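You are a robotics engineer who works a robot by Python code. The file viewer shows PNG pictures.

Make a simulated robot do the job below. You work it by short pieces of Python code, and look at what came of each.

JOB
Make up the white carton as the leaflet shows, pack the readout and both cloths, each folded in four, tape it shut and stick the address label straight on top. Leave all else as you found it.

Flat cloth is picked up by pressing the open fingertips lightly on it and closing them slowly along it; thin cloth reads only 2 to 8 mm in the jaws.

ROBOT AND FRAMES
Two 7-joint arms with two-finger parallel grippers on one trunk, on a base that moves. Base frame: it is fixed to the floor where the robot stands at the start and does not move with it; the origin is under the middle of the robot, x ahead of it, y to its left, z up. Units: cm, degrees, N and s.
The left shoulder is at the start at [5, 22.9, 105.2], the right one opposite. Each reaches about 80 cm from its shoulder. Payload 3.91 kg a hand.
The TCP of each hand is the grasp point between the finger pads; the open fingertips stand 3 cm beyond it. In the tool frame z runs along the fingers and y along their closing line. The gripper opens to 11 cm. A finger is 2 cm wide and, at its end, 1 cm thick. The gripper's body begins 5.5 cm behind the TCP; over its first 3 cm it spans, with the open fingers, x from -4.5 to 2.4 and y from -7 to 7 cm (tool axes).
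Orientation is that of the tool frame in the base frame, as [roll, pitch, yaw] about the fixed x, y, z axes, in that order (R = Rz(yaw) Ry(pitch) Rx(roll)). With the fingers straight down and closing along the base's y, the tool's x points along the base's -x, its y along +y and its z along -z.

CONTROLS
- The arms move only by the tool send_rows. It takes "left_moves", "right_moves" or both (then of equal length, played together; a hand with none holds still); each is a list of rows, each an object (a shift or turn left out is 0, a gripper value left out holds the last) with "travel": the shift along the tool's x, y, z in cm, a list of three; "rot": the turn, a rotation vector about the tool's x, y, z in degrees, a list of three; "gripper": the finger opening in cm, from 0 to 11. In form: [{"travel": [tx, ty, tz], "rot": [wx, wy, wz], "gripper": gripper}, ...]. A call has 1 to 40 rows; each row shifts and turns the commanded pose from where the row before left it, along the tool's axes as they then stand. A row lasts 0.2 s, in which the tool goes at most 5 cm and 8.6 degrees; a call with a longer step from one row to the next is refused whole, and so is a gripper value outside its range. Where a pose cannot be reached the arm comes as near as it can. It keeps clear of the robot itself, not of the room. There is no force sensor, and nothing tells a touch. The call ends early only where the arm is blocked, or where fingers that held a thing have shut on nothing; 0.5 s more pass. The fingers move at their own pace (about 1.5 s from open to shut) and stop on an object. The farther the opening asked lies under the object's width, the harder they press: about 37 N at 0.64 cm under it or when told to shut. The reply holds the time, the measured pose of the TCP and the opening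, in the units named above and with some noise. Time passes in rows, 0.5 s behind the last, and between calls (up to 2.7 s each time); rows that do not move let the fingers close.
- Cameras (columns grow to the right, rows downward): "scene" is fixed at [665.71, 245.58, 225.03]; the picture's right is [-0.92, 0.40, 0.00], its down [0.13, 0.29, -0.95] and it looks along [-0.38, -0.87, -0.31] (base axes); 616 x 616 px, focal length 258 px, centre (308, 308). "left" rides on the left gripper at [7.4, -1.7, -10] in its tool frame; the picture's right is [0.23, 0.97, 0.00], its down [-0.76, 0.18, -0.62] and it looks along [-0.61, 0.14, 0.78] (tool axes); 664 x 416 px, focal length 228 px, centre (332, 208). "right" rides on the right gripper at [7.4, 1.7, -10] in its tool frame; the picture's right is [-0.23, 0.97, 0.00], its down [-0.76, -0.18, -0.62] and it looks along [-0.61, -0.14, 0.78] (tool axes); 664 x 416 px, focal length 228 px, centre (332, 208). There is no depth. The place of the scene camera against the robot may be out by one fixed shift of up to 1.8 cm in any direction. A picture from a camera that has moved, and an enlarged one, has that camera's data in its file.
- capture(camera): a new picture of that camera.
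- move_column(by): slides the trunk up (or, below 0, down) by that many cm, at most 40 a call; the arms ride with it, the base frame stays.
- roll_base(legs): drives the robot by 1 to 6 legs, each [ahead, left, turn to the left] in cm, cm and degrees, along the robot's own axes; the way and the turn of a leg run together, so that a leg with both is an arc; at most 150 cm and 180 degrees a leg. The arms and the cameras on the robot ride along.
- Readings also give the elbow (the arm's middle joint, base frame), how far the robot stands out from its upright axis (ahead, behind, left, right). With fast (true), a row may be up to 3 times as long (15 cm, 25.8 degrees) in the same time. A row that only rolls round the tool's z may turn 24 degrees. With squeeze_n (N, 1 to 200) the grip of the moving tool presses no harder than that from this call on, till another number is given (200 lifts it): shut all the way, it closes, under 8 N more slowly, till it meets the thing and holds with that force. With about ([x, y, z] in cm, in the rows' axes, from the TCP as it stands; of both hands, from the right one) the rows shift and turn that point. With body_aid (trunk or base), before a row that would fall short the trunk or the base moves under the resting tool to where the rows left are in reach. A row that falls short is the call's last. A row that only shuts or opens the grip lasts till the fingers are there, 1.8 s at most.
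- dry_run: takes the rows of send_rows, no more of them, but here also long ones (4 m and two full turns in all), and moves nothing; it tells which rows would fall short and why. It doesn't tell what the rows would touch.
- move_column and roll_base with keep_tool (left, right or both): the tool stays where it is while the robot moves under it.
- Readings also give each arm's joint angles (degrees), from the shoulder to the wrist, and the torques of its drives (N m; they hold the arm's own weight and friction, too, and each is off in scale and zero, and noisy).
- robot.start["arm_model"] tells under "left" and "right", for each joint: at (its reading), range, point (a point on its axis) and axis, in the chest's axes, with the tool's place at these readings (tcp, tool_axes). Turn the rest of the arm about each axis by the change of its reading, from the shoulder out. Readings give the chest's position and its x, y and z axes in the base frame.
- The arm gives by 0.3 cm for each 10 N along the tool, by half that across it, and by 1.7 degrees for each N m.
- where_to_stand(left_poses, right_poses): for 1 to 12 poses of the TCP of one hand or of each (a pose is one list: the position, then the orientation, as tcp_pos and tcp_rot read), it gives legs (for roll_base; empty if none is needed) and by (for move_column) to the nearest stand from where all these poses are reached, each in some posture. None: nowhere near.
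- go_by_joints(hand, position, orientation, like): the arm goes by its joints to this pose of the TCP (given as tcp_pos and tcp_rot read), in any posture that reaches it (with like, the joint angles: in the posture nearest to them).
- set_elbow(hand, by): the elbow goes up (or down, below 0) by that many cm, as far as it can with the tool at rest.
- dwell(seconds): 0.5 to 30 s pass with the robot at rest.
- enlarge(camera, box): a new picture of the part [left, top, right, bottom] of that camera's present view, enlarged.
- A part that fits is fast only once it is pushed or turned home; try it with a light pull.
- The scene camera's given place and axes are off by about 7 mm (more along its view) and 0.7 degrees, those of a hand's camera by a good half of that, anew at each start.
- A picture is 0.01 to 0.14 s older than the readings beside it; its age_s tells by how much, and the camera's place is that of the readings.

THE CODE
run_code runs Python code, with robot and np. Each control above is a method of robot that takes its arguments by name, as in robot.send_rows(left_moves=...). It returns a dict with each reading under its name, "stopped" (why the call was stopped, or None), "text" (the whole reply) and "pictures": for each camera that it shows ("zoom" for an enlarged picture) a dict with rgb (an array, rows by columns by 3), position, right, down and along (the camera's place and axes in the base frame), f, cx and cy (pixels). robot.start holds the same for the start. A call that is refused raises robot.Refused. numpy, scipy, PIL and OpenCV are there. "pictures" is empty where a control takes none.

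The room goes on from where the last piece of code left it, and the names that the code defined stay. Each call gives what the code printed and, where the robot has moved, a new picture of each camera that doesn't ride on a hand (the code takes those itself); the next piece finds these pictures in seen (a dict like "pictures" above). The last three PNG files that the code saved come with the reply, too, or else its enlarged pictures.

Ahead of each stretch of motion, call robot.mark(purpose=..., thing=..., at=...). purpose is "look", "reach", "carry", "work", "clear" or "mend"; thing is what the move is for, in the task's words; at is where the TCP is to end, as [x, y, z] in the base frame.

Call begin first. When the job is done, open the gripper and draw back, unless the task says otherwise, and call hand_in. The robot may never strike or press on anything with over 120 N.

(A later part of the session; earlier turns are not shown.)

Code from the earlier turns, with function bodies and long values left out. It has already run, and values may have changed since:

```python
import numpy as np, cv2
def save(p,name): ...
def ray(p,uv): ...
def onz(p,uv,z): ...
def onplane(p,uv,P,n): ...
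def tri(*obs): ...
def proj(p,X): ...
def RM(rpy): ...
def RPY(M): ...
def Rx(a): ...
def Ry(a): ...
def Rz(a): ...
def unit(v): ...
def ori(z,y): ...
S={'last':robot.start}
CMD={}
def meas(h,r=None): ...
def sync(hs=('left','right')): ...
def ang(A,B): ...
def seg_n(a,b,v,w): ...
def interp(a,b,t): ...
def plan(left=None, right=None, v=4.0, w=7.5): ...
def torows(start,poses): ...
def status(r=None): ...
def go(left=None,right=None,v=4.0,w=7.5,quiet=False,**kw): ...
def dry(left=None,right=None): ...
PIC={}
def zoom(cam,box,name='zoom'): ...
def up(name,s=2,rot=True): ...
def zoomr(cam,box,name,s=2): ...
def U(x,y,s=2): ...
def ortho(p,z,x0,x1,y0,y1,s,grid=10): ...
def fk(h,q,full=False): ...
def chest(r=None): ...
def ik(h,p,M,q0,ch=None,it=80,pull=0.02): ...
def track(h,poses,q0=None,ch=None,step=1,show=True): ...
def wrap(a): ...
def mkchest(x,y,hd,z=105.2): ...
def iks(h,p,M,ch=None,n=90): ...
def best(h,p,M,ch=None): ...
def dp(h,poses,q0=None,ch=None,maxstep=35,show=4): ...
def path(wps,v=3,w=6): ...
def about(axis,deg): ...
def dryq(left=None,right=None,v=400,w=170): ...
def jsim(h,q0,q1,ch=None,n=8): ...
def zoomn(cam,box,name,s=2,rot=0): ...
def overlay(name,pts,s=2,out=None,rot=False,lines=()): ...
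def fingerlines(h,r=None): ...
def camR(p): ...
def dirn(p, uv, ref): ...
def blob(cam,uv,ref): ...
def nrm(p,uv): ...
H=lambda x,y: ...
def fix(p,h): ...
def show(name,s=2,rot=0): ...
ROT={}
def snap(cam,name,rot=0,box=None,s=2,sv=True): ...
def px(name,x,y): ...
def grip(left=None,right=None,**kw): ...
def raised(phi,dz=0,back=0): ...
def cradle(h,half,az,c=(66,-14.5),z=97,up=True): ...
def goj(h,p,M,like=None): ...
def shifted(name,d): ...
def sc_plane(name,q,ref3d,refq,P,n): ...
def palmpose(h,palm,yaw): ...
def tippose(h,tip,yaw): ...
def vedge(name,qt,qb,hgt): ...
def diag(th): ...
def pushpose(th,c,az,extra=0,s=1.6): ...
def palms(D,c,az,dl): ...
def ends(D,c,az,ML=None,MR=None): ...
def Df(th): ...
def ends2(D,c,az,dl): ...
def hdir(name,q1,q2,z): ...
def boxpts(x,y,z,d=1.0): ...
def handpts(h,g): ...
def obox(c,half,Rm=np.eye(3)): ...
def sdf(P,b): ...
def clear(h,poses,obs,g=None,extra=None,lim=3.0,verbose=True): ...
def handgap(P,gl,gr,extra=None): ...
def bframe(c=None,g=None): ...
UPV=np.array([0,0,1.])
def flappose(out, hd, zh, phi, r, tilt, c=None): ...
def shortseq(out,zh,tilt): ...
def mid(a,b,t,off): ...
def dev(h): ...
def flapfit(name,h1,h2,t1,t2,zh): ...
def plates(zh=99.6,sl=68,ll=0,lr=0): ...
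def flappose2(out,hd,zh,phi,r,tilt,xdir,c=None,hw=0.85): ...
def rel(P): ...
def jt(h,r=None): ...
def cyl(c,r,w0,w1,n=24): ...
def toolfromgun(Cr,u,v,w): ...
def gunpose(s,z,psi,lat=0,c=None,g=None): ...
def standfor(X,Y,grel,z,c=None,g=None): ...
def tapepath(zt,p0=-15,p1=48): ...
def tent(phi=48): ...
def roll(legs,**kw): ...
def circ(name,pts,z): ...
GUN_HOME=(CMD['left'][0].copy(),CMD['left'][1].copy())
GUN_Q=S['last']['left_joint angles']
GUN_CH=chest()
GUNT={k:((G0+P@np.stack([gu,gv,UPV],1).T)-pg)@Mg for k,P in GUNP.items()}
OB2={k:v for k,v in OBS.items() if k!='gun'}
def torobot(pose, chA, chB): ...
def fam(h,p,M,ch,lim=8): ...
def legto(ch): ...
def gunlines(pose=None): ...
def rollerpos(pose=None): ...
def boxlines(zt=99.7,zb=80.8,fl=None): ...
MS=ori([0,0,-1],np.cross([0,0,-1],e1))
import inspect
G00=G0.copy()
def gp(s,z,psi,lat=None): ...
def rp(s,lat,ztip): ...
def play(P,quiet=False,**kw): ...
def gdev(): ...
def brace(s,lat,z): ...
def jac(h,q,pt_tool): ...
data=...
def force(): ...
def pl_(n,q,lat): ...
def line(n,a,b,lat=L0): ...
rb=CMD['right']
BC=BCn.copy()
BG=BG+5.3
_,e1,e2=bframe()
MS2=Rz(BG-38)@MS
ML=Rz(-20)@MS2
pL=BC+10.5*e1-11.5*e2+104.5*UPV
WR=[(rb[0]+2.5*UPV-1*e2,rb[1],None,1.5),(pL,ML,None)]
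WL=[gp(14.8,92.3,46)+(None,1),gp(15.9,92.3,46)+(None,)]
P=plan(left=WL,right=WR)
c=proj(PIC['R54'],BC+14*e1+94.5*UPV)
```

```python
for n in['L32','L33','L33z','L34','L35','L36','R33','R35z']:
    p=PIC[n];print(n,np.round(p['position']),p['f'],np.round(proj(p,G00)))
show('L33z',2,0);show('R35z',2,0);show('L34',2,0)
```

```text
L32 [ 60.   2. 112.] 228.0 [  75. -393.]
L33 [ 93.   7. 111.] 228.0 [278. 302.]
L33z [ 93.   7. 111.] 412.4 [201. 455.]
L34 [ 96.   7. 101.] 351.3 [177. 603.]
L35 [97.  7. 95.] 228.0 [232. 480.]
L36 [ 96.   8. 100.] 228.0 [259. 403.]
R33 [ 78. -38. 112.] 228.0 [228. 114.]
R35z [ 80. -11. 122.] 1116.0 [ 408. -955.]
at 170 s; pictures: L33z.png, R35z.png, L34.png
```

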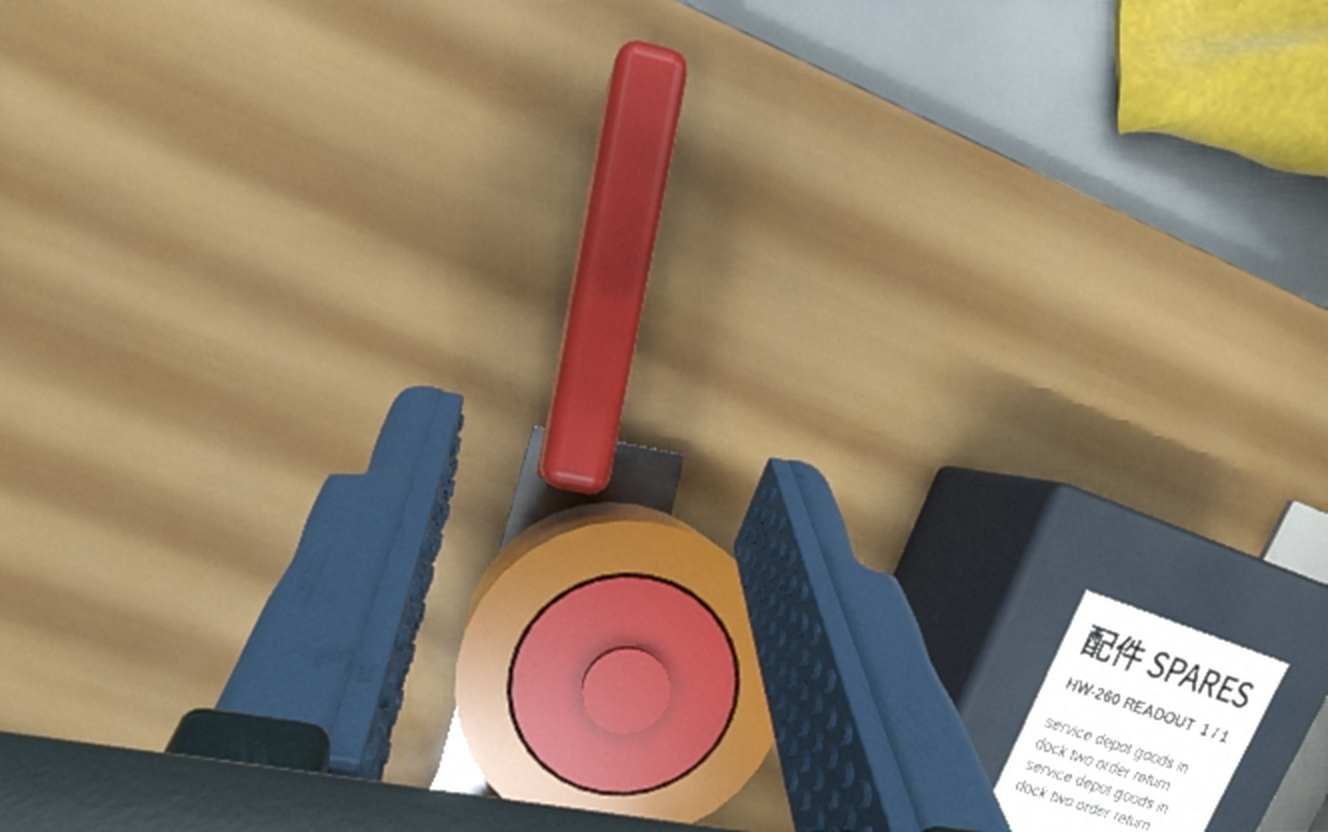

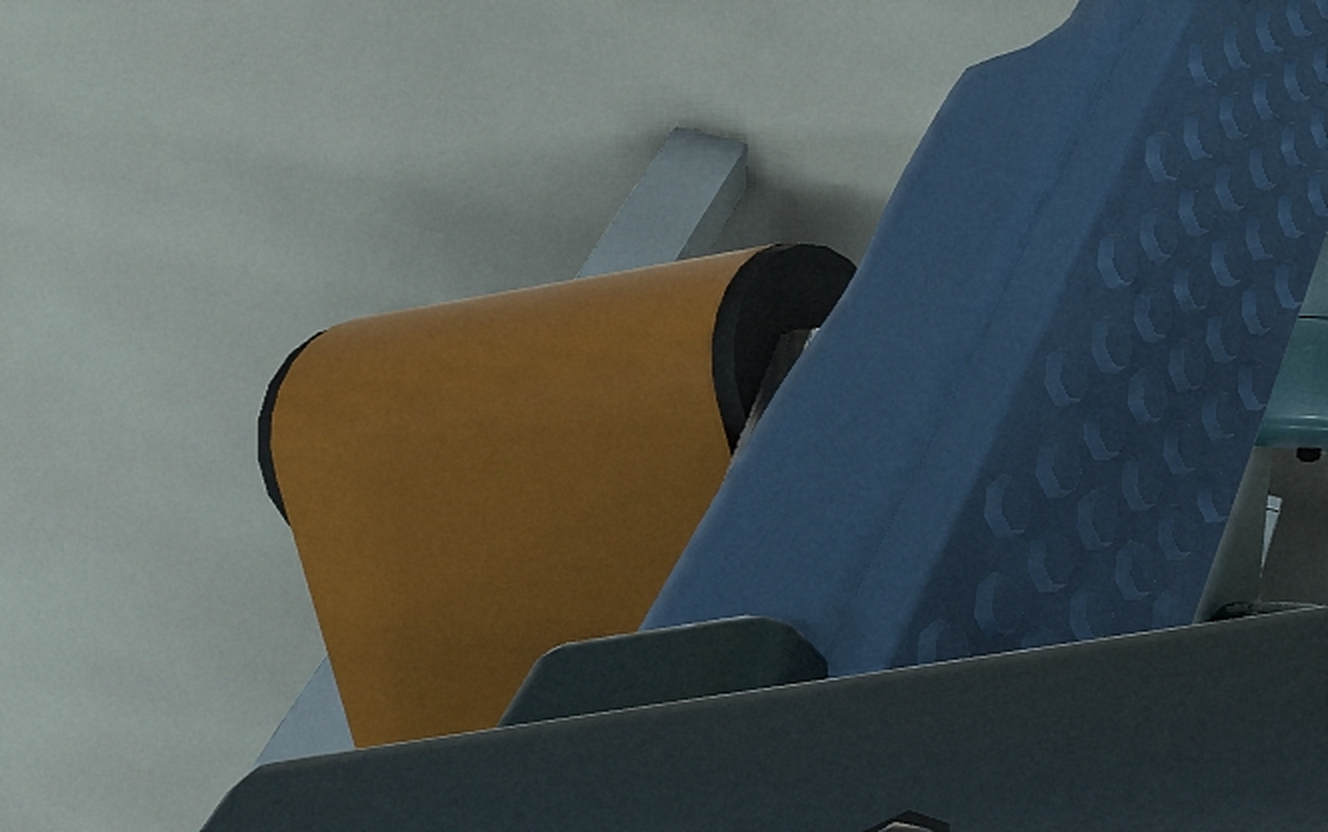

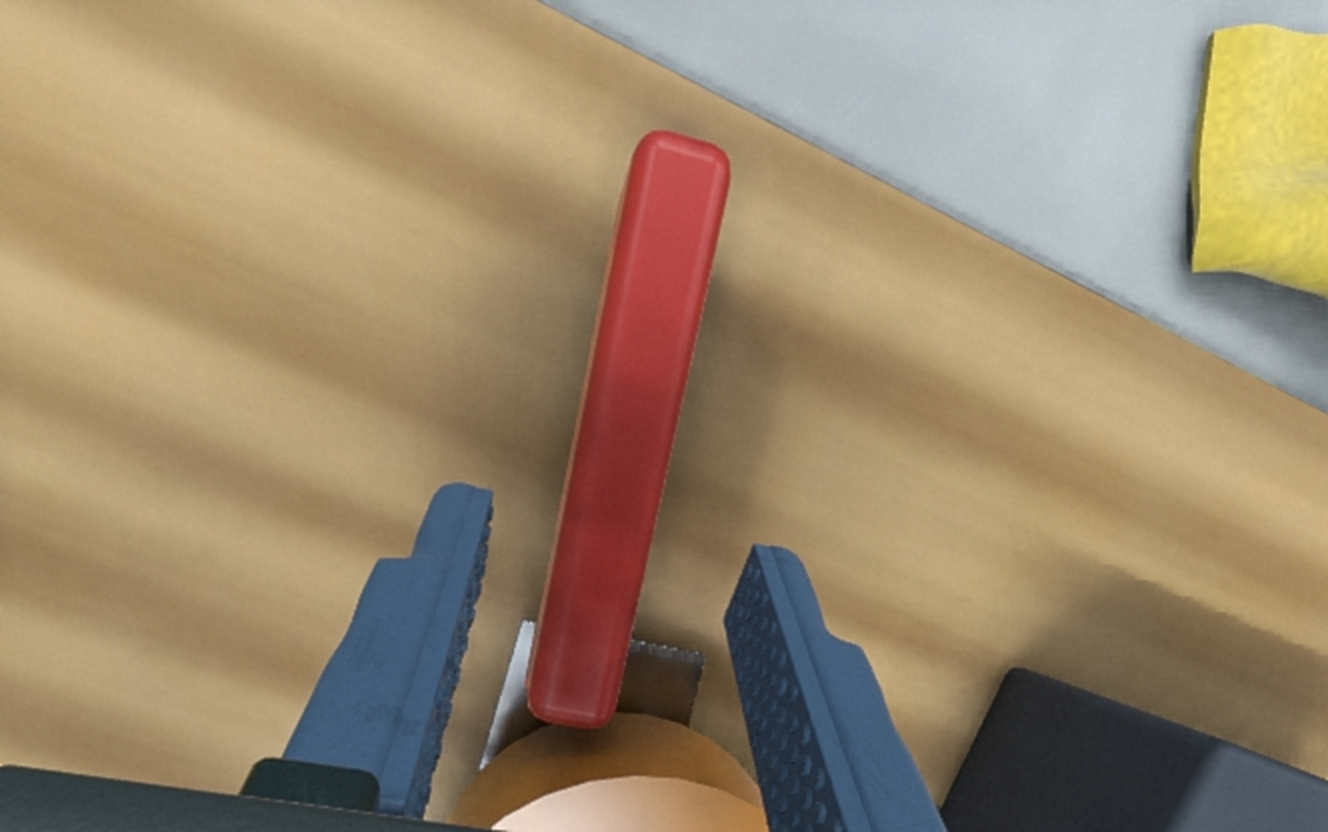

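```python
print(GUN_HOME,GUN_Q,GUN_CH)
for q in [(552,333),(717,500),(603,197),(587,193)]: print(q,rel(onz(*px('R54',*q),100.0 if q[1]>300 else 80.8)))
def holdpose(h,c,g,zg,p,th,hwid=9.18,hw=0.85):
    a,b=Rz(g)@[1,0,0],Rz(g)@[0,1,0];n=b if h=='left' else -b
    sp,cp=np.sin(np.radians(p)),np.cos(np.radians(p))
    C=np.array([c[0],c[1],zg])+hwid*n
    if p>1e-6:
        z=-n*cp-UPV*sp;up=-n*sp+UPV*cp;x=up if abs(th)>90 else -up
        return C+hw*UPV-3*z-hw*up,np.stack([x,np.cross(z,x),z],1)
    z=-n;x=about(b,th)@(-UPV)
    return C-3*z,np.stack([x,np.cross(z,x),z],1)
def flipseq(h,sgn,c0,g0,c1,g1,g2,p0=55):
    W=[holdpose(h,c0,g0,95,p0,0),holdpose(h,c1,g1,95,15,0),holdpose(h,c1,g1,102,0,0)]
    W+=[holdpose(h,c1,g1,102,0,sgn*t) for t in(45,90,135,180)]+[holdpose(h,c1,g2,86,25,180)]
    return W
for bx in(25,20):
  for zc in(114.6,106):
    ch=mkchest(bx,-13.4,0,zc)
    for sgn in(-1,1):
        print('base',bx,zc,'sgn',sgn)
        for h in('left','right'):
            o=dp(h,path(flipseq(h,sgn,BC,44,(64.5,-13),5,18),4,12),ch=ch,show=0)
            if o: print('    ',np.round(o[0][0]),np.round(o[len(o)//2][0]),np.round(o[-1][0]),np.round(o[-1][1]))
```

```text
(array([94.87,  5.03, 83.9 ]), array([[ 0.87,  0.24,  0.44],
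       [ 0.21, -0.97,  0.11],
       [ 0.45, -0.  , -0.89]])) [87.4, 10.2, -124.0, 40.6, -86.9, 47.2, 52.0] (array([ 24.98, -13.46, 114.63]), array([[ 1., -0.,  0.],
       [ 0.,  1.,  0.],
       [ 0.,  0.,  1.]]))
(552, 333) [ 12.78  -8.84 100.  ]
(717, 500) [  1.57  -9.48 100.  ]
(603, 197) [13.02 -8.82 80.8 ]
(587, 193) [13.82 -8.06 80.8 ]
base 25 114.6 sgn -1
left way found, least margin 2
     [ 130.   20. -129.  141.   52.  -39.   94.] [  95.   69. -122.  117.   20.   41.  -27.] [  83.   67. -125.  124.   21.    8. -142.] [ 44.  37. 112.]
right way found, least margin 17
     [ 111.   29. -130.   73.  -28.   79.   69.] [  91.   61. -115.  106.   12.   53.  -18.] [  90.   41. -127.   84.   -4.   57. -119.] [ 54. -56. 113.]
base 25 114.6 sgn 1
left way found, least margin 2
     [  35.   14.  -45.  141.   35. -113.   28.] [ 10.   9.  11. 117. 100. -92.  27.] [ -9.  11.   5. 124.  72. -84. 122.] [27. 16. 84.]
right way found, least margin 15
     [  79.   34.  -73.   73.  113. -100.  -92.] [ 30.  51. -35. 106. 142. -61.   1.] [ 39.  39. -46.  84. 117. -80.  96.] [ 47. -55.  96.]
base 25 106 sgn -1
left way found, least margin 1
     [-55. 146.  76. 139.  82. -55.  66.] [-46. 118.  29. 122.  37.  45. -29.] [ -60.  115.   30.  133.   35.    9. -141.] [ 43.  37. 112.]
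right way found, least margin 18
     [ 119.   28. -129.   71.  -23.   88.   72.] [ 101.   64. -111.  110.   11.   51.   -4.] [ 101.   46. -125.   92.   -7.   58. -108.] [ 52. -58. 109.]
base 25 106 sgn 1
left way found, least margin 2
     [  62.   17.  -47.  139.   61. -113.   48.] [ 22.  10.  11. 122. 101. -91.  44.] [  0.  19.   4. 133.  77. -85. 140.] [32. 20. 77.]
right way found, least margin 9
     [  89.   34.  -73.   71.  120. -106.  -87.] [ 40.  53. -33. 110. 144. -59.  13.] [ 46.  42. -44.  92. 120. -81. 108.] [ 48. -56.  90.]
base 20 114.6 sgn -1
left way found, least margin 6
     [ 127.   24. -129.  132.   60.  -36.   79.] [  98.   61. -124.  106.   25.   47.  -27.] [  83.   62. -120.  114.    6.   12. -123.] [ 41.  36. 112.]
right way found, least margin 16
     [ 105.   20. -131.   53.  -24.   88.   62.] [  89.   54. -111.   93.   13.   58.  -15.] [  87.   35. -124.   69.   -3.   65. -118.] [ 51. -53. 112.]
base 20 114.6 sgn 1
left way found, least margin 3
     [  33.    8.  -37.  132.   32. -112.   15.] [ 19.   6.  11. 106.  96. -95.  25.] [  1.  12.   3. 114.  71. -84. 122.] [27. 16. 84.]
right way found, least margin 12
     [  84.   25.  -79.   53.  115. -103. -103.] [ 41.  46. -42.  93. 144. -65.  -2.] [ 50.  34. -55.  69. 122. -82.  90.] [ 46. -52.  98.]
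base 20 106 sgn -1
left no continuous way at 19 [ 63.4  -0.9 102. ] from [  28.   10.    9.  111.   99.  -91. -163.]
right way found, least margin 16
     [ 113.   19. -131.   50.  -20.   96.   66.] [ 103.   56. -114.   98.   15.   57.   -6.] [  99.   38. -126.   78.   -1.   66. -111.] [ 50. -54. 109.]
base 20 106 sgn 1
left way found, least margin 4
     [  59.   16.  -42.  130.   57. -111.   36.] [ 28.  10.   9. 111.  99. -91.  39.] [  9.  19.   0. 123.  76. -85. 139.] [32. 20. 77.]
right way found, least margin 7
     [  95.   24.  -83.   50.  123. -108. -100.] [ 50.  49. -41.  98. 146. -63.  10.] [ 56.  38. -53.  78. 125. -83. 101.] [ 47. -54.  93.]
at 170 s; pictures: none, as the robot has not moved
```

```python
chA=chest();chB=mkchest(25.2,-13.4,0,114.6)
GT=(GUN_HOME[0]+np.array([-0.4,5.0,0]),GUN_HOME[1])
hov=(GT[0]+np.array([-2,0,16]),GT[1]);hovA=torobot(hov,chA,chB)
l1=gp(19,98,48,1);l2=gp(17,106,55,8)
rpre=holdpose('right',BC,44.3,108,55,0,hwid=13);rpreA=torobot(rpre,chA,chB)
WL=[l1+(None,3),l2+(None,),hovA+(None,)]
WR=[(pL-3*e2-2*e1+2*UPV,ML,None),mid((pL-3*e2-2*e1+2*UPV,ML),rpreA,0.3)[:2]+(11,),rpreA+(None,)]
print(hovA[0],rpreA[0])
P=plan(left=WL,right=WR);print(len(P['left']));handgap(P,2.2,11,GUNT)
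OB3=dict(OB2);OB3['box']=obox(BC[0],BC[1],BG,26.2,18.4,80,100) if False else None
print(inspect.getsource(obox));print(OB2)
dp('left',[CMD['left']]+[x[:2] for x in P['left']],q0=S['last']['left_joint angles'],show=4)
dryq(left=WL,right=WR,v=4,w=7.5)
```

```text
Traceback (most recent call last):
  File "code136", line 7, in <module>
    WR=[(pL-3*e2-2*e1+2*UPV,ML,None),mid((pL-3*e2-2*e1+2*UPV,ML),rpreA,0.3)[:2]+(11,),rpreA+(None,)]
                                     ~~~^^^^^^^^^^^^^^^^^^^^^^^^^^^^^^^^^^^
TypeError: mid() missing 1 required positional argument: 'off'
at 170 s; pictures: none, as the robot has not moved
```

```python
r1=(pL-3*e2-2*e1+2*UPV,ML)
WR=[r1+(None,),interp(r1,rpreA,0.3)+(11,),rpreA+(None,)]
print(hovA[0],rpreA[0])
P=plan(left=WL,right=WR);print(len(P['left']));handgap(P,2.2,11,GUNT)
print(OB2)
dp('left',[CMD['left']]+[x[:2] for x in P['left']],q0=S['last']['left_joint angles'],show=4)
dryq(left=WL,right=WR,v=4,w=7.5)
```

```text
[76.02 11.67 99.8 ] [ 72.13 -32.19 110.74]
19
hand to hand (4.2, 0)
{'table': (array([77. , -4. , 79.3]), array([30. , 76. ,  1.5]), array([[ 1.  , -0.07,  0.  ],
       [ 0.07,  1.  ,  0.  ],
       [ 0.  ,  0.  ,  1.  ]])), 'labelblock': (array([ 92.5, -16. ,  84.4]), array([9. , 6.6, 3.6]), array([[ 1.  , -0.07,  0.  ],
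       [ 0.07,  1.  ,  0.  ],
       [ 0.  ,  0.  ,  1.  ]])), 'leaflet': (array([ 90.3, -46. ,  93.6]), array([ 0.4, 22. , 14.6]), array([[ 0.89, -0.07,  0.46],
       [ 0.06,  1.  ,  0.03],
       [-0.46,  0.  ,  0.89]])), 'readout': (array([60.6, 14. , 82.3]), array([8.3, 5. , 1.6]), array([[ 0.99, -0.12,  0.  ],
       [ 0.12,  0.99,  0.  ],
       [ 0.  ,  0.  ,  1.  ]]))}
left way found, least margin 25
   0 [ 85.  -0. 109.] [ 51.   6. -14.  56. -65.  32. -40.] [40.  3. 97.] 29
   4 [ 86.   4. 116.] [ 60.   5.  -4.  55. -86.  39. -19.] [ 42.   4. 101.] 28
   8 [ 81.   8. 118.] [  58.   16.   -9.   70. -109.   48.   17.] [ 39.   9. 101.] 39
   12 [ 79.  10. 111.] [  61.   25.  -22.   75. -125.   63.   33.] [ 38.  13. 102.] 39
   16 [ 77.  11. 105.] [  68.   27.  -38.   72. -133.   79.   39.] [ 39.  14. 106.] 31
   19 [ 76.  12. 100.] [  73.   24.  -51.   64. -137.   90.   40.] [ 40.  12. 107.] 25
DRY: every row is in reach
at 170 s; pictures: scene
```

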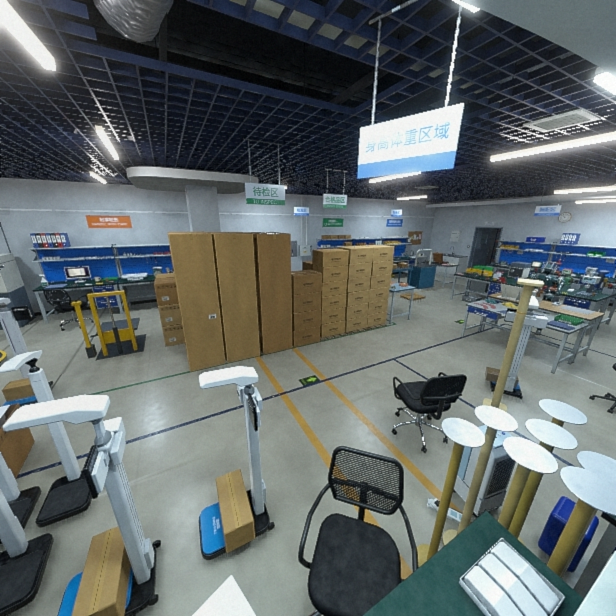

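```python
hov=(GT[0]+np.array([-2,0,23]),GT[1]);hovA=torobot(hov,chA,chB)
def boxob(zt=100.0): return obox([BC[0],BC[1],(80.8+zt)/2],[13.2,9.3,(zt-80.8)/2],Rz(BG))
OB3=dict(OB2);OB3['box']=boxob()
robot.mark(purpose='carry',thing='tape gun, back to the table',at=[float(x) for x in GT[0]])
go(left=[gp(18.5,96,47,0.5)+(None,3)])
snap('right','R55z',0,box=[100,110,300,240])
WL=[l2+(None,),hovA+(None,)];WR=[r1+(11,),rpreA+(None,)]
P=plan(left=WL,right=WR);handgap(P,2.2,11,GUNT);clear('left',P['left'],OB3,extra=GUNT);clear('right',P['right'],OB3,g=11)
```

```text
left [ 86.92   1.87 112.68] [ 67.2 -37.2  78. ] open 2.18 | off cmd [-0.11  0.05  0.11] 0.3 | q [59.2, 7.5, -16.4, 49.0, -62.9, 33.3, -37.7] elbow [41.69, 4.89, 100.4]
right [ 81.36 -21.19 104.53] [-180.     0.    23.3] open 7.96 | off cmd [-0.   -0.01  0.03] 0.0 | q [103.1, -1.6, -110.9, 24.2, 114.6, -93.5, -163.1] elbow [57.31, -39.11, 120.9]
t 170.6 base [17.49, -29.42, 16.4] chest [17.86, -29.44, 114.54] stopped None
hand to hand (7.1, 0)
left clearance {('roller', 'box'): (2.8, 0)} of 16
right clearance {('finger', 'box'): (2.2, 0)} of 16
at 171 s; pictures: scene, R55z.png
```

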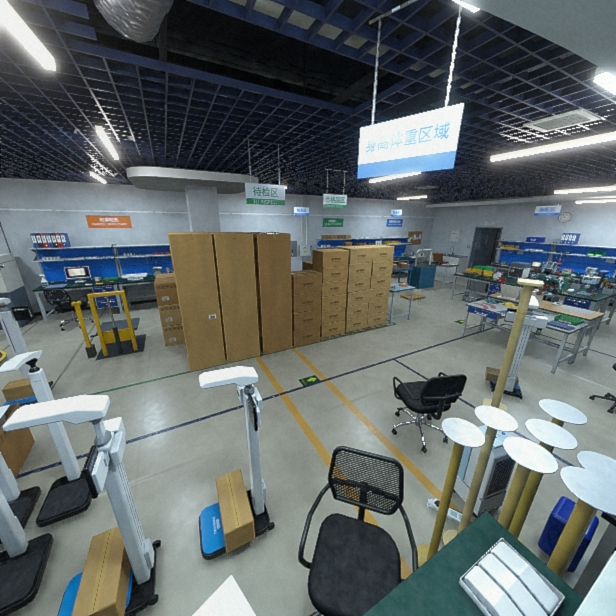

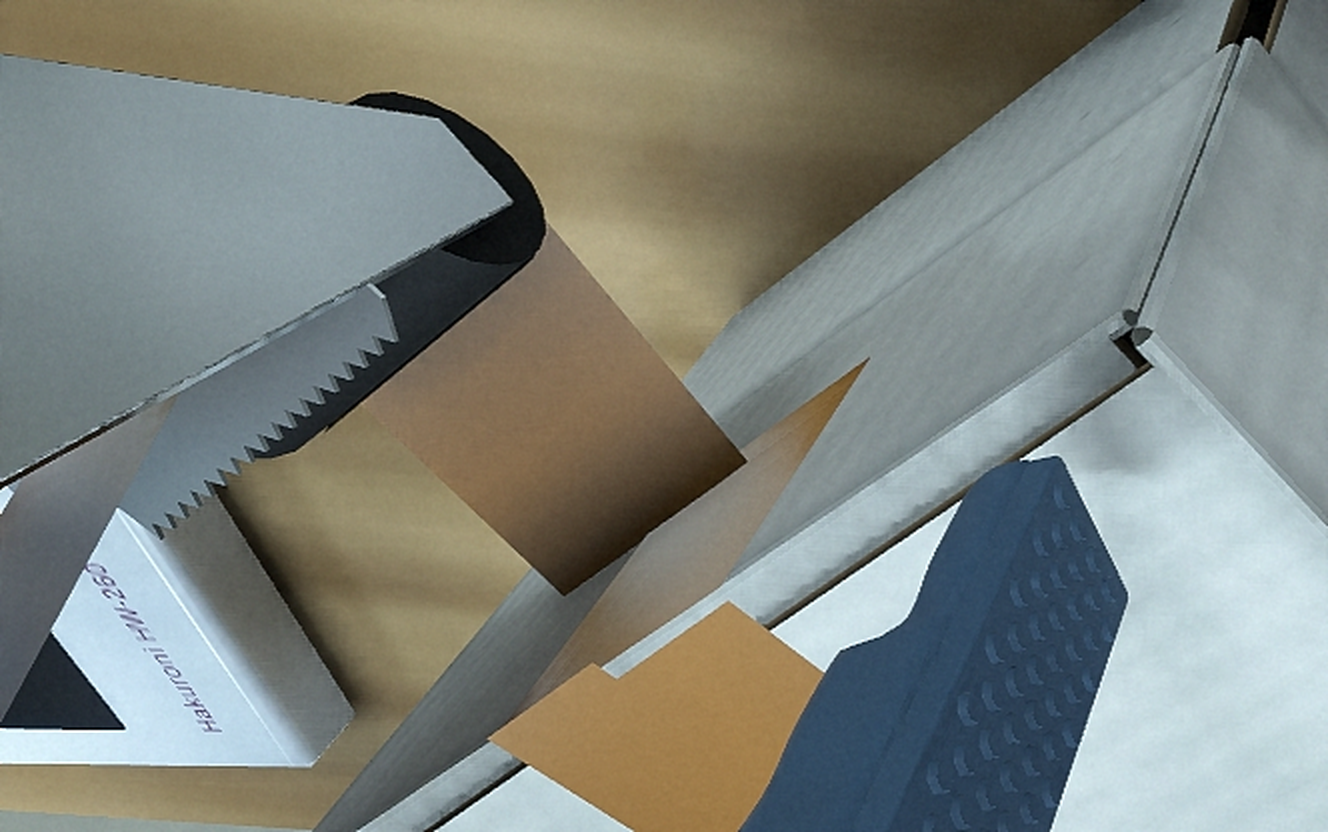

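```python
for n,qs in (('R54z',[(677,498),(418,685),(850,348),(533,600)]),('R55z',[(747,462),(564,596),(869,357),(648,534),(548,226),(358,405)])):
    for q in qs:
        print(n,q,'raw',np.round(proj(PIC['R54'],onz(*px(n,*q),90)),1),[rel(onplane(*px(n,*q),BC+l*e2,e2)) for l in(-2.0,2.8)],rel(onplane(*px(n,*q),BC+13.4*e1,e1)))
gdev()
snap('scene','S25y',0,box=[535,291,547,301],s=1)
```

```text
R54z (677, 498) raw [213.4 181.9] [array([13.94, -2.  , 97.68]), array([12.86,  2.8 , 92.04])] [13.4   0.42 94.84]
R54z (418, 685) raw [185.4 202.1] [array([ 14.62,  -2.  , 101.39]), array([13.76,  2.8 , 96.97])] [13.4   4.85 95.09]
R54z (850, 348) raw [232.1 165.7] [array([13.47, -2.  , 93.94]), array([12.24,  2.8 , 87.07])] [13.4  -1.72 93.54]
R54z (533, 600) raw [197.9 192.9] [array([14.36, -2.  , 99.89]), array([13.42,  2.8 , 94.97])] [13.4   2.89 94.88]
R55z (747, 462) raw [213.  182.2] [array([13.96, -2.  , 97.75]), array([12.88,  2.8 , 92.13])] [13.4   0.49 94.83]
R55z (564, 596) raw [184.4 203.1] [array([ 14.63,  -2.  , 101.52]), array([13.78,  2.8 , 97.15])] [13.4   4.93 95.2 ]
R55z (869, 357) raw [232.  165.8] [array([13.47, -2.  , 93.97]), array([12.24,  2.8 , 87.1 ])] [13.4  -1.71 93.55]
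R55z (648, 534) raw [197.5 193.4] [array([14.35, -2.  , 99.95]), array([13.41,  2.8 , 95.06])] [13.4   2.86 94.99]
R55z (548, 226) raw [181.9 145.3] [array([17.55, -2.  , 96.85]), array([17.66,  2.8 , 90.94])] [  13.4  -183.93  320.96]
R55z (358, 405) raw [152.2 173.3] [array([ 17.34,  -2.  , 101.14]), array([17.38,  2.8 , 96.64])] [  13.4  -462.5   532.93]
roller [18.38  0.62 96.17] dev [-0.12  0.12  0.17] rot about e1,e2,z [-0.03  0.25 -0.08] torq [13.42, 0.54, 3.4, 5.82, 1.05, -0.19, 0.34]
at 171 s; pictures: S25y.png
```

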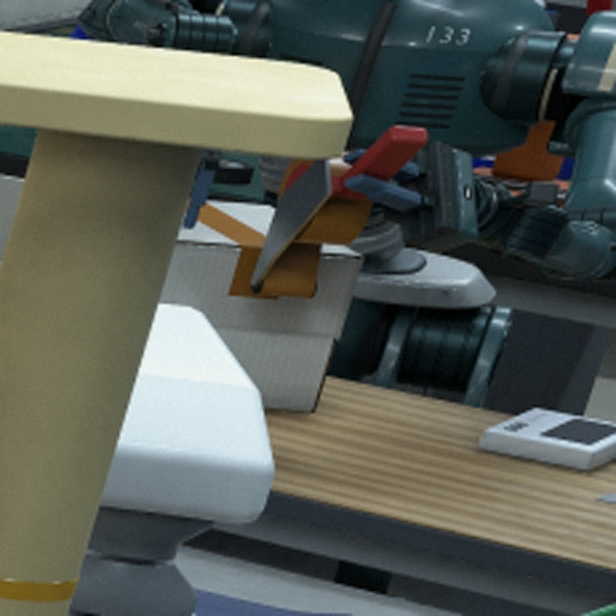

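```python
ROT['R53z']=(180,2)
for n,qs,fl in(('R53z',[(547,337),(547,408),(776,490),(1062,2)],[(480,386),(930,551),(38,216),(215,284)]),('R52z',[(576,290),(586,412),(835,510),(1075,38)],[(485,383),(948,556),(65,211),(232,280)])):
    print(n,[pl_(n,q,-2.5) for q in qs]);print('   flap ends',[rel(onz(*px(n,*q),100.15))[:2] for q in fl])
    print('   edge2 angle',np.degrees(np.arctan2(*line(n,qs[2],qs[3],-2.5)[1])))
print('R53 far rim',[pl_('R53z',q,2.8) for q in[(138,0),(172,115),(238,260)]])
print('strip',[pl_('R53z',q,-2.0) for q in[(525,368),(525,400)]])
show('R54',2,0)
snap('right','R55y',0,box=[0,100,260,330])
```

```text
R53z [array([ 13.88, 100.41]), array([13.9, 99.5]), array([17.47, 97.68]), array([ 21.47, 103.43])]
   flap ends [array([12.58, -2.96]), array([12.56, -8.76]), array([12.92,  9.78]), array([12.75,  3.23])]
   edge2 angle 34.8037845362862
R52z [array([ 14.34, 100.92]), array([14.54, 99.33]), array([18.56, 97.16]), array([ 21.84, 102.94])]
   flap ends [array([12.75, -2.91]), array([12.65, -8.89]), array([13.5 ,  9.66]), array([13.1 ,  3.21])]
   edge2 angle 29.64088272306476
R53 far rim [array([ 11.46, 104.54]), array([ 11.91, 102.87]), array([ 12.89, 100.57])]
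strip [array([13.99, 99.87]), array([13.99, 99.45])]
at 171 s; pictures: R54.png, R55y.png
```

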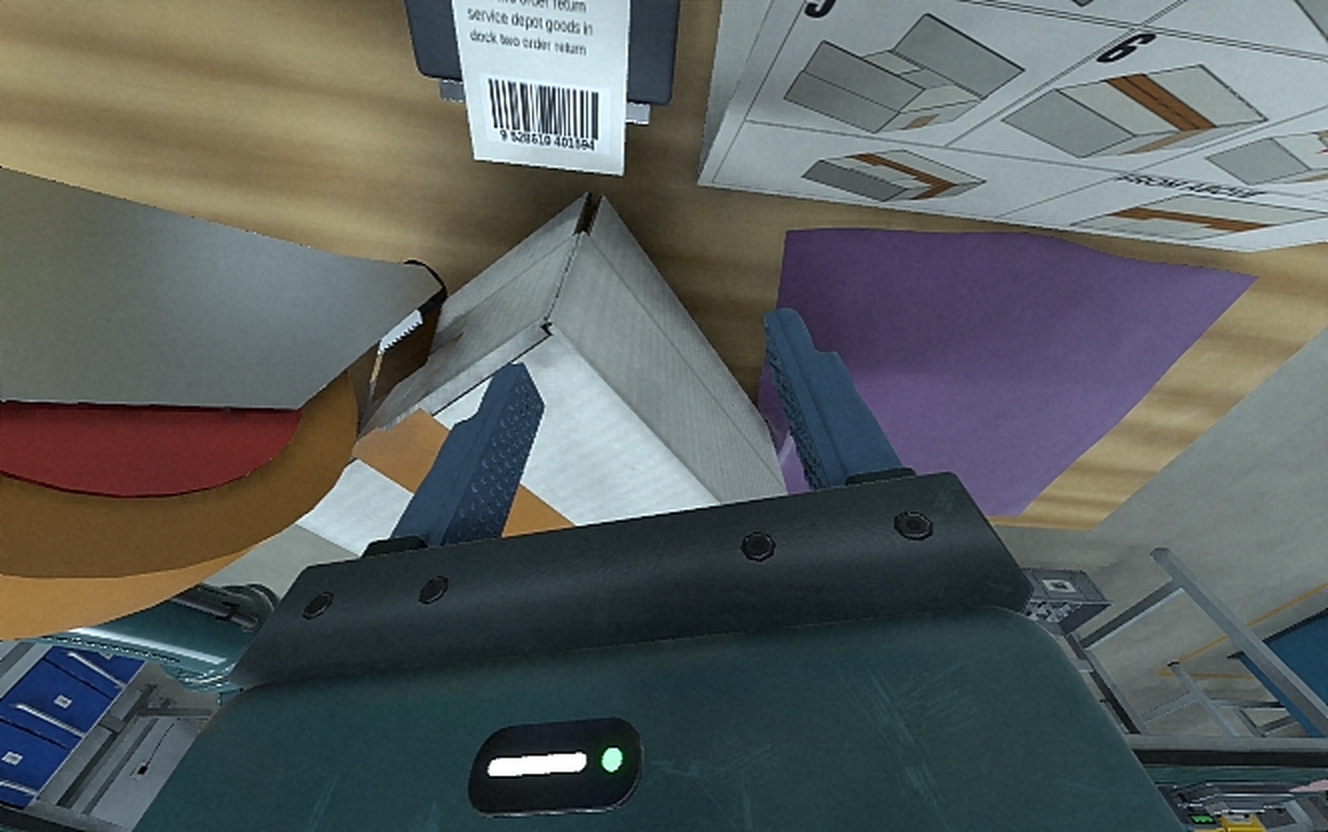

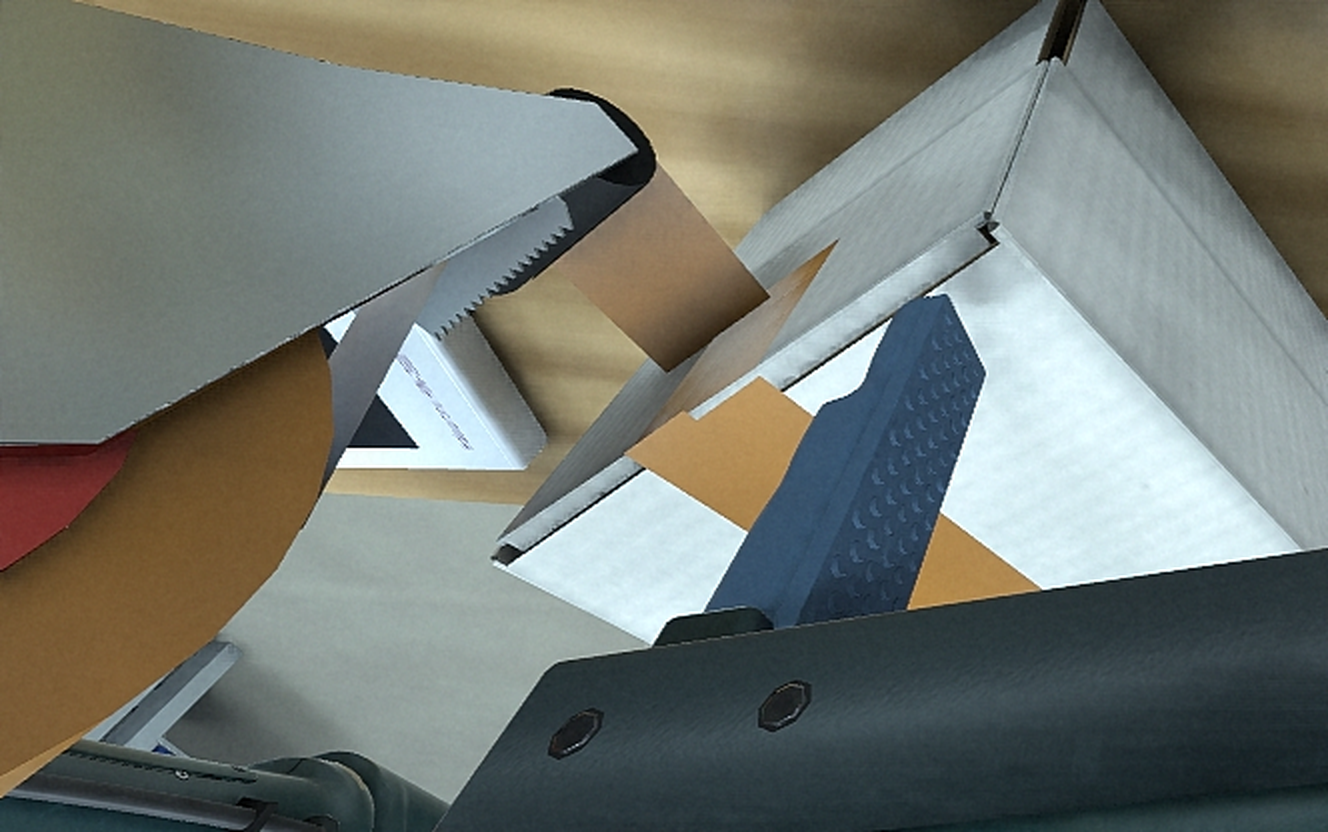

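```python
A=onz(*px('R55y',1000,228),100.1);B=onz(*px('R55y',1300,549),100.1);C_=onz(*px('R55y',494,565),100.1);print(rel(A),rel(B),rel(C_))
pB=BC+8.95*e1-12.7*e2
robot.mark(purpose='mend',thing='tape, sticking the free span higher on the far wall',at=[float(x) for x in gp(13.8,97.3,52)[0]])
go(left=[gp(16.5,97.3,52,0.3)+(None,),None],right=[(pB+104.5*UPV,ML,11,0.7),(pB+102.4*UPV,ML,None,0.8)]);gdev()
data['R44']=(S['last']['left_joint angles'],S['last']['left_joint torques'])
go(left=[gp(13.8,97.3,52,0.3)+(None,1.0)]);gdev();force()
snap('right','R56y',0,box=[60,100,280,260])
```

```text
[ 13.    -9.11 100.1 ] [  1.41  -9.47 100.1 ] [ 12.84   9.37 100.1 ]
left [ 86.59   1.35 112.82] [ 70.5 -33.2  76.2] open 2.18 | off cmd [-0.14  0.09  0.05] 0.1 | q [58.4, 9.5, -20.8, 53.4, -65.0, 28.4, -27.1] elbow [41.11, 5.71, 100.0]
right [ 81.04 -23.18 102.92] [-179.    -0.4   23.2] open 10.96 | off cmd [-0.02 -0.06  0.52] 1.1 | q [103.6, 6.8, -109.7, 38.0, 113.2, -89.2, -158.3] elbow [58.49, -43.41, 121.19]
t 172.7 base [17.49, -29.42, 16.4] chest [17.76, -29.46, 114.53] stopped None
roller [16.44  0.45 97.37] dev [-0.06  0.15  0.07] rot about e1,e2,z [-0.02  0.07  0.03] torq [13.98, -1.04, 4.47, 5.73, 1.11, -0.21, 0.29]
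left [ 84.73  -0.21 113.03] [ 69.7 -34.   77.3] open 2.18 | off cmd [-0.03  0.38  0.26] 1.2 | q [54.6, 12.4, -24.9, 63.4, -67.9, 22.7, -20.8] elbow [39.48, 6.68, 98.39]
right [ 81.01 -23.18 102.92] [-179.    -0.3   23.4] open 10.96 | off cmd [-0.05 -0.06  0.52] 1.0 | q [103.6, 6.8, -109.6, 38.1, 113.3, -89.3, -158.4] elbow [58.61, -43.41, 121.21]
t 173.7 base [17.49, -29.42, 16.4] chest [17.77, -29.43, 114.54] stopped None
roller [14.31  0.41 97.35] dev [0.51 0.11 0.05] rot about e1,e2,z [-0.13 -0.96  0.69] torq [11.76, -3.09, 3.21, 5.59, 1.46, 0.78, 0.67]
force [ 5.  -0.3  2.2]
at 174 s; pictures: scene, R56y.png
```

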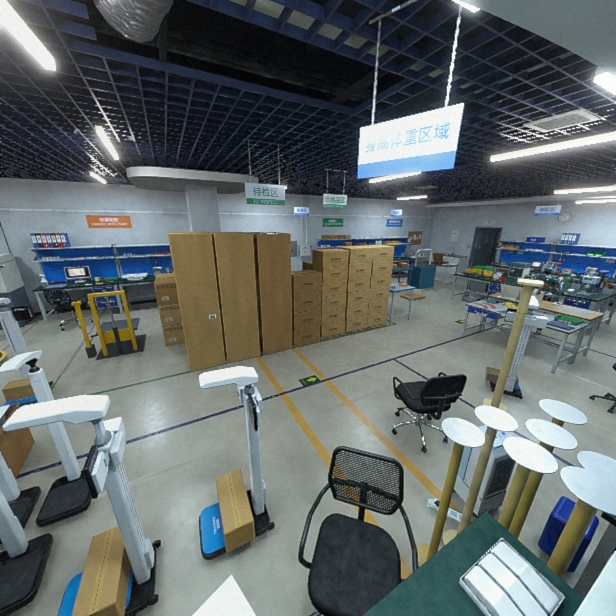

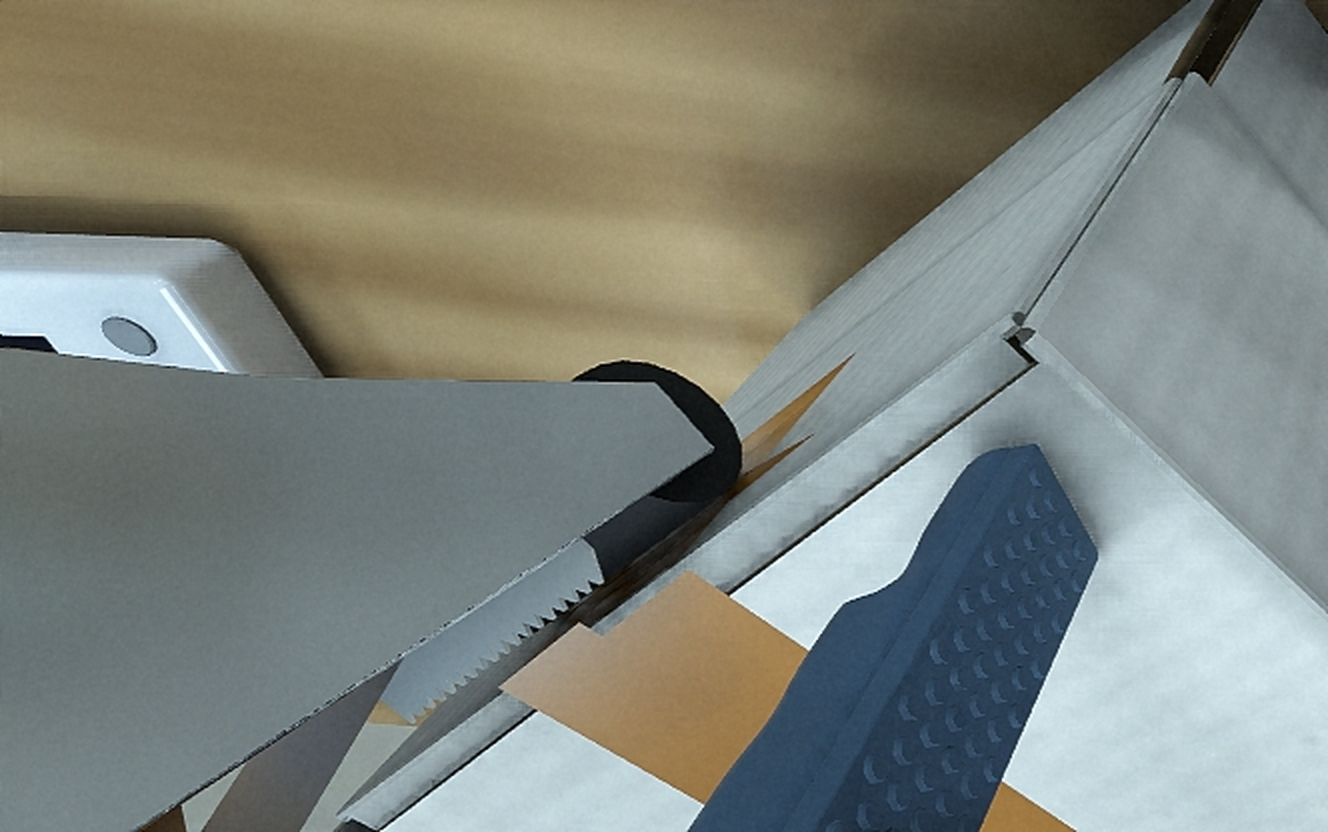

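```python
def gq(off_,dep,psi,lat=0.3,s0=14.35,z0=98.95,dl=0.5):
    r=np.radians(psi);return gp(s0+off_+dl*(np.cos(r)-np.cos(np.radians(52))),z0-dep-dl*(np.sin(r)-np.sin(np.radians(54))),psi,lat)
W=[gq(1.0,1.8,52)+(None,1.5),gq(1.4,4.6,42)+(None,1.5),gq(1.4,4.6,28)+(None,)]
P=plan(left=W+[gq(1.4,4.6,12)+(None,)],right=[None]);handgap(P,2.2,11,GUNT)
robot.mark(purpose='work',thing='tape, cutting it with the blade',at=[float(x) for x in W[-1][0]])
go(left=W,w=5);gdev()
snap('right','R57y',0,box=[60,100,280,260])
```

```text
hand to hand (2.4, 7)
left [ 80.77  -4.16 114.16] [ 49.2 -51.7  91. ] open 2.18 | off cmd [-0.1  0.1  0.1] 0.3 | q [47.7, 7.8, -17.0, 71.4, -66.0, 31.1, -48.8] elbow [38.4, 4.09, 95.21]
right [ 81.01 -23.19 102.92] [-178.9   -0.3   23.3] open 10.96 | off cmd [-0.05 -0.07  0.52] 1.1 | q [103.6, 6.8, -109.6, 38.0, 113.2, -89.3, -158.4] elbow [58.61, -43.41, 121.21]
t 175.8 base [17.49, -29.42, 16.4] chest [17.76, -29.46, 114.53] stopped None
roller [15.89  0.34 94.63] dev [0.01 0.04 0.11] rot about e1,e2,z [-0.26 -0.02  0.11] torq [12.65, -1.21, 4.27, 5.3, 1.09, -0.27, 0.29]
at 176 s; pictures: scene, R57y.png
```

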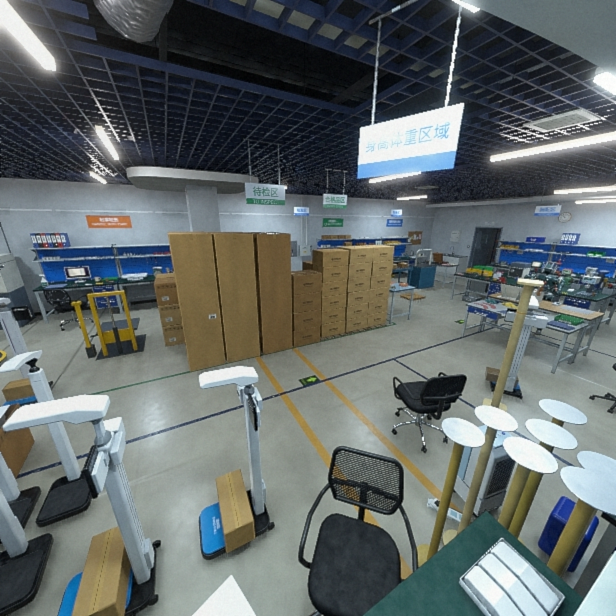

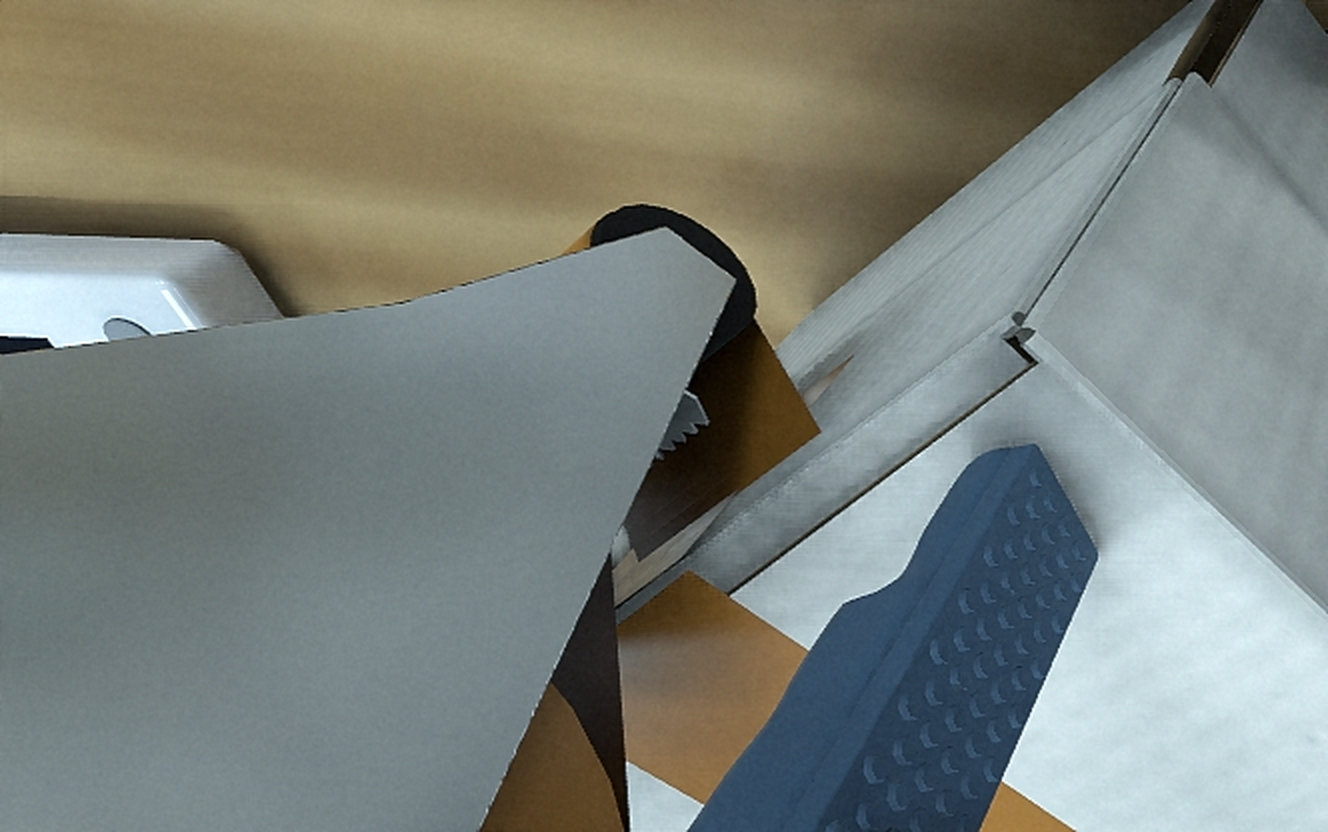

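```python
go(left=[gq(1.4,4.6,11)+(None,)],w=5);gdev();force()
snap('right','R58y',0,box=[60,100,280,260])
```

```text
left [ 76.48  -7.98 115.5 ] [ 19.6 -60.9 116.5] open 2.18 | off cmd [-0.08  0.34  0.45] 1.8 | q [42.6, 5.6, -14.9, 80.7, -68.3, 36.2, -63.9] elbow [37.09, 2.5, 93.1]
right [ 81.   -23.17 102.93] [-179.    -0.3   23.4] open 10.96 | off cmd [-0.06 -0.05  0.53] 1.0 | q [103.6, 6.8, -109.7, 38.1, 113.2, -89.3, -158.4] elbow [58.61, -43.41, 121.21]
t 176.9 base [17.49, -29.41, 16.5] chest [17.75, -29.43, 114.57] stopped None
roller [16.7   0.38 95.13] dev [0.76 0.08 0.47] rot about e1,e2,z [-0.65 -1.61  0.6 ] torq [8.63, -3.25, 0.77, 4.45, 1.36, 0.95, 0.84]
force [4.6 3.4 6.7]
at 177 s; pictures: scene, R58y.png
```

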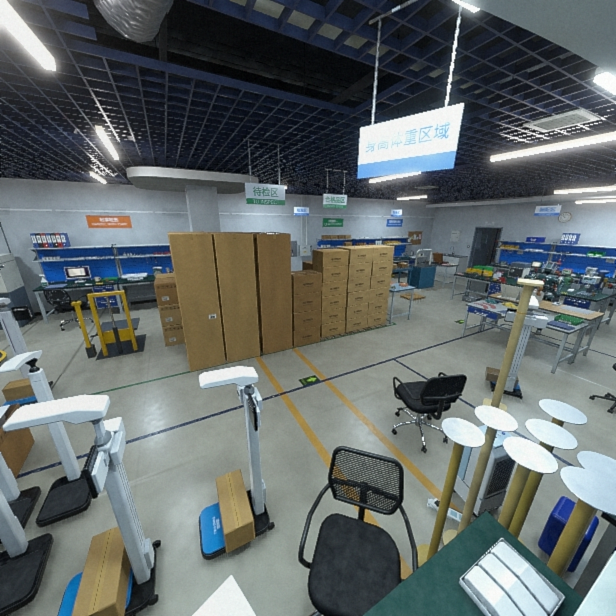

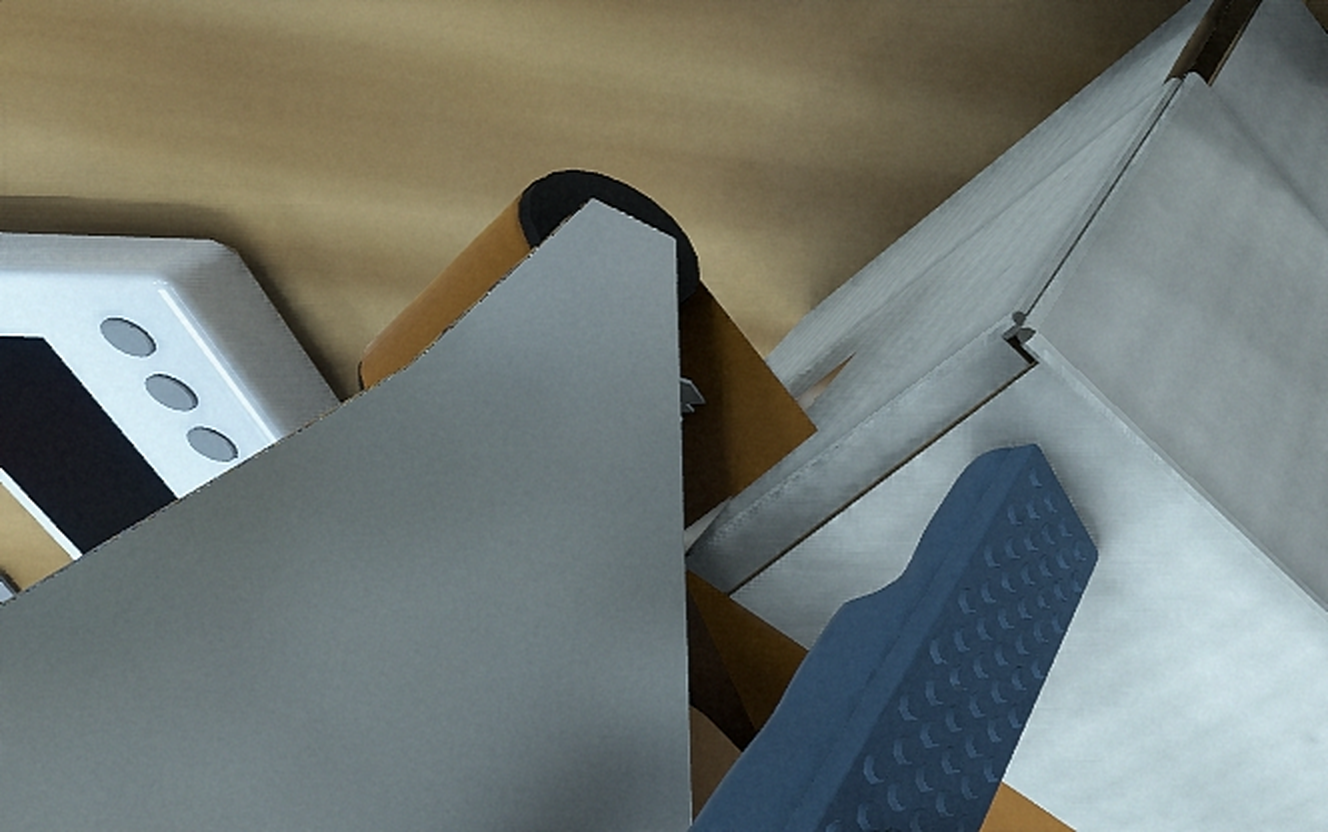

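```python
for n,E1,tip,bl,sp in(('R58y',[(677,240),(692,830)],[(594,198),(677,240)],(705,403),[(702,280),(817,431)]),('R57y',[(737,279),(480,830)],[(667,227),(737,279)],(710,422),[(755,320),(821,432)]),('R56y',[(715,448),(185,803)],[(655,382),(715,448)],(603,583),[(735,490),(810,436)])):
    for L_ in(-2.3,-2.6):
        A,d=line(n,*E1,lat=L_);print(n,L_,'edge',A,round(np.degrees(np.arctan2(*d)),1),'tip',[pl_(n,q,L_) for q in tip],'blade',pl_(n,bl,L_+0.4),'corner dist',[round(float(np.cross(d,np.array(c)-A)),2) for c in((12.9,100.1),(13.4,99.6))])
print([rel(onz(*px('R58y',*q),100.1)) for q in[(1037,364),(730,595),(687,572)]])
snap('scene','S26y',0,box=[535,291,547,301],s=1)
snap('left','L40',0)
```

```text
R58y -2.3 edge [16.35 95.42] -33.2 tip [array([17.41, 95.95]), array([16.35, 95.42])] blade [14.4  97.34] corner dist [0.33, 0.18]
R58y -2.6 edge [16.33 95.76] -33.2 tip [array([17.38, 96.28]), array([16.33, 95.76])] blade [14.42 97.63] corner dist [0.5, 0.35]
R57y -2.3 edge [15.43 95.15] -14.7 tip [array([16.59, 95.34]), array([15.43, 95.15])] blade [14.18 97.57] corner dist [1.2, 0.84]
R57y -2.6 edge [15.44 95.49] -14.7 tip [array([16.57, 95.68]), array([15.44, 95.49])] blade [14.2  97.86] corner dist [1.29, 0.93]
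R56y -2.3 edge [13.9  98.29] 8.0 tip [array([15.07, 98.03]), array([13.9 , 98.29])] blade [ 13.68 101.02] corner dist [1.25, 0.68]
R56y -2.6 edge [13.93 98.58] 8.0 tip [array([15.08, 98.32]), array([13.93, 98.58])] blade [ 13.71 101.25] corner dist [1.24, 0.67]
[array([ 12.67,  -8.78, 100.1 ]), array([ 12.39,  -2.06, 100.1 ]), array([ 13.  ,  -1.92, 100.1 ])]
at 177 s; pictures: S26y.png, L40.png
```

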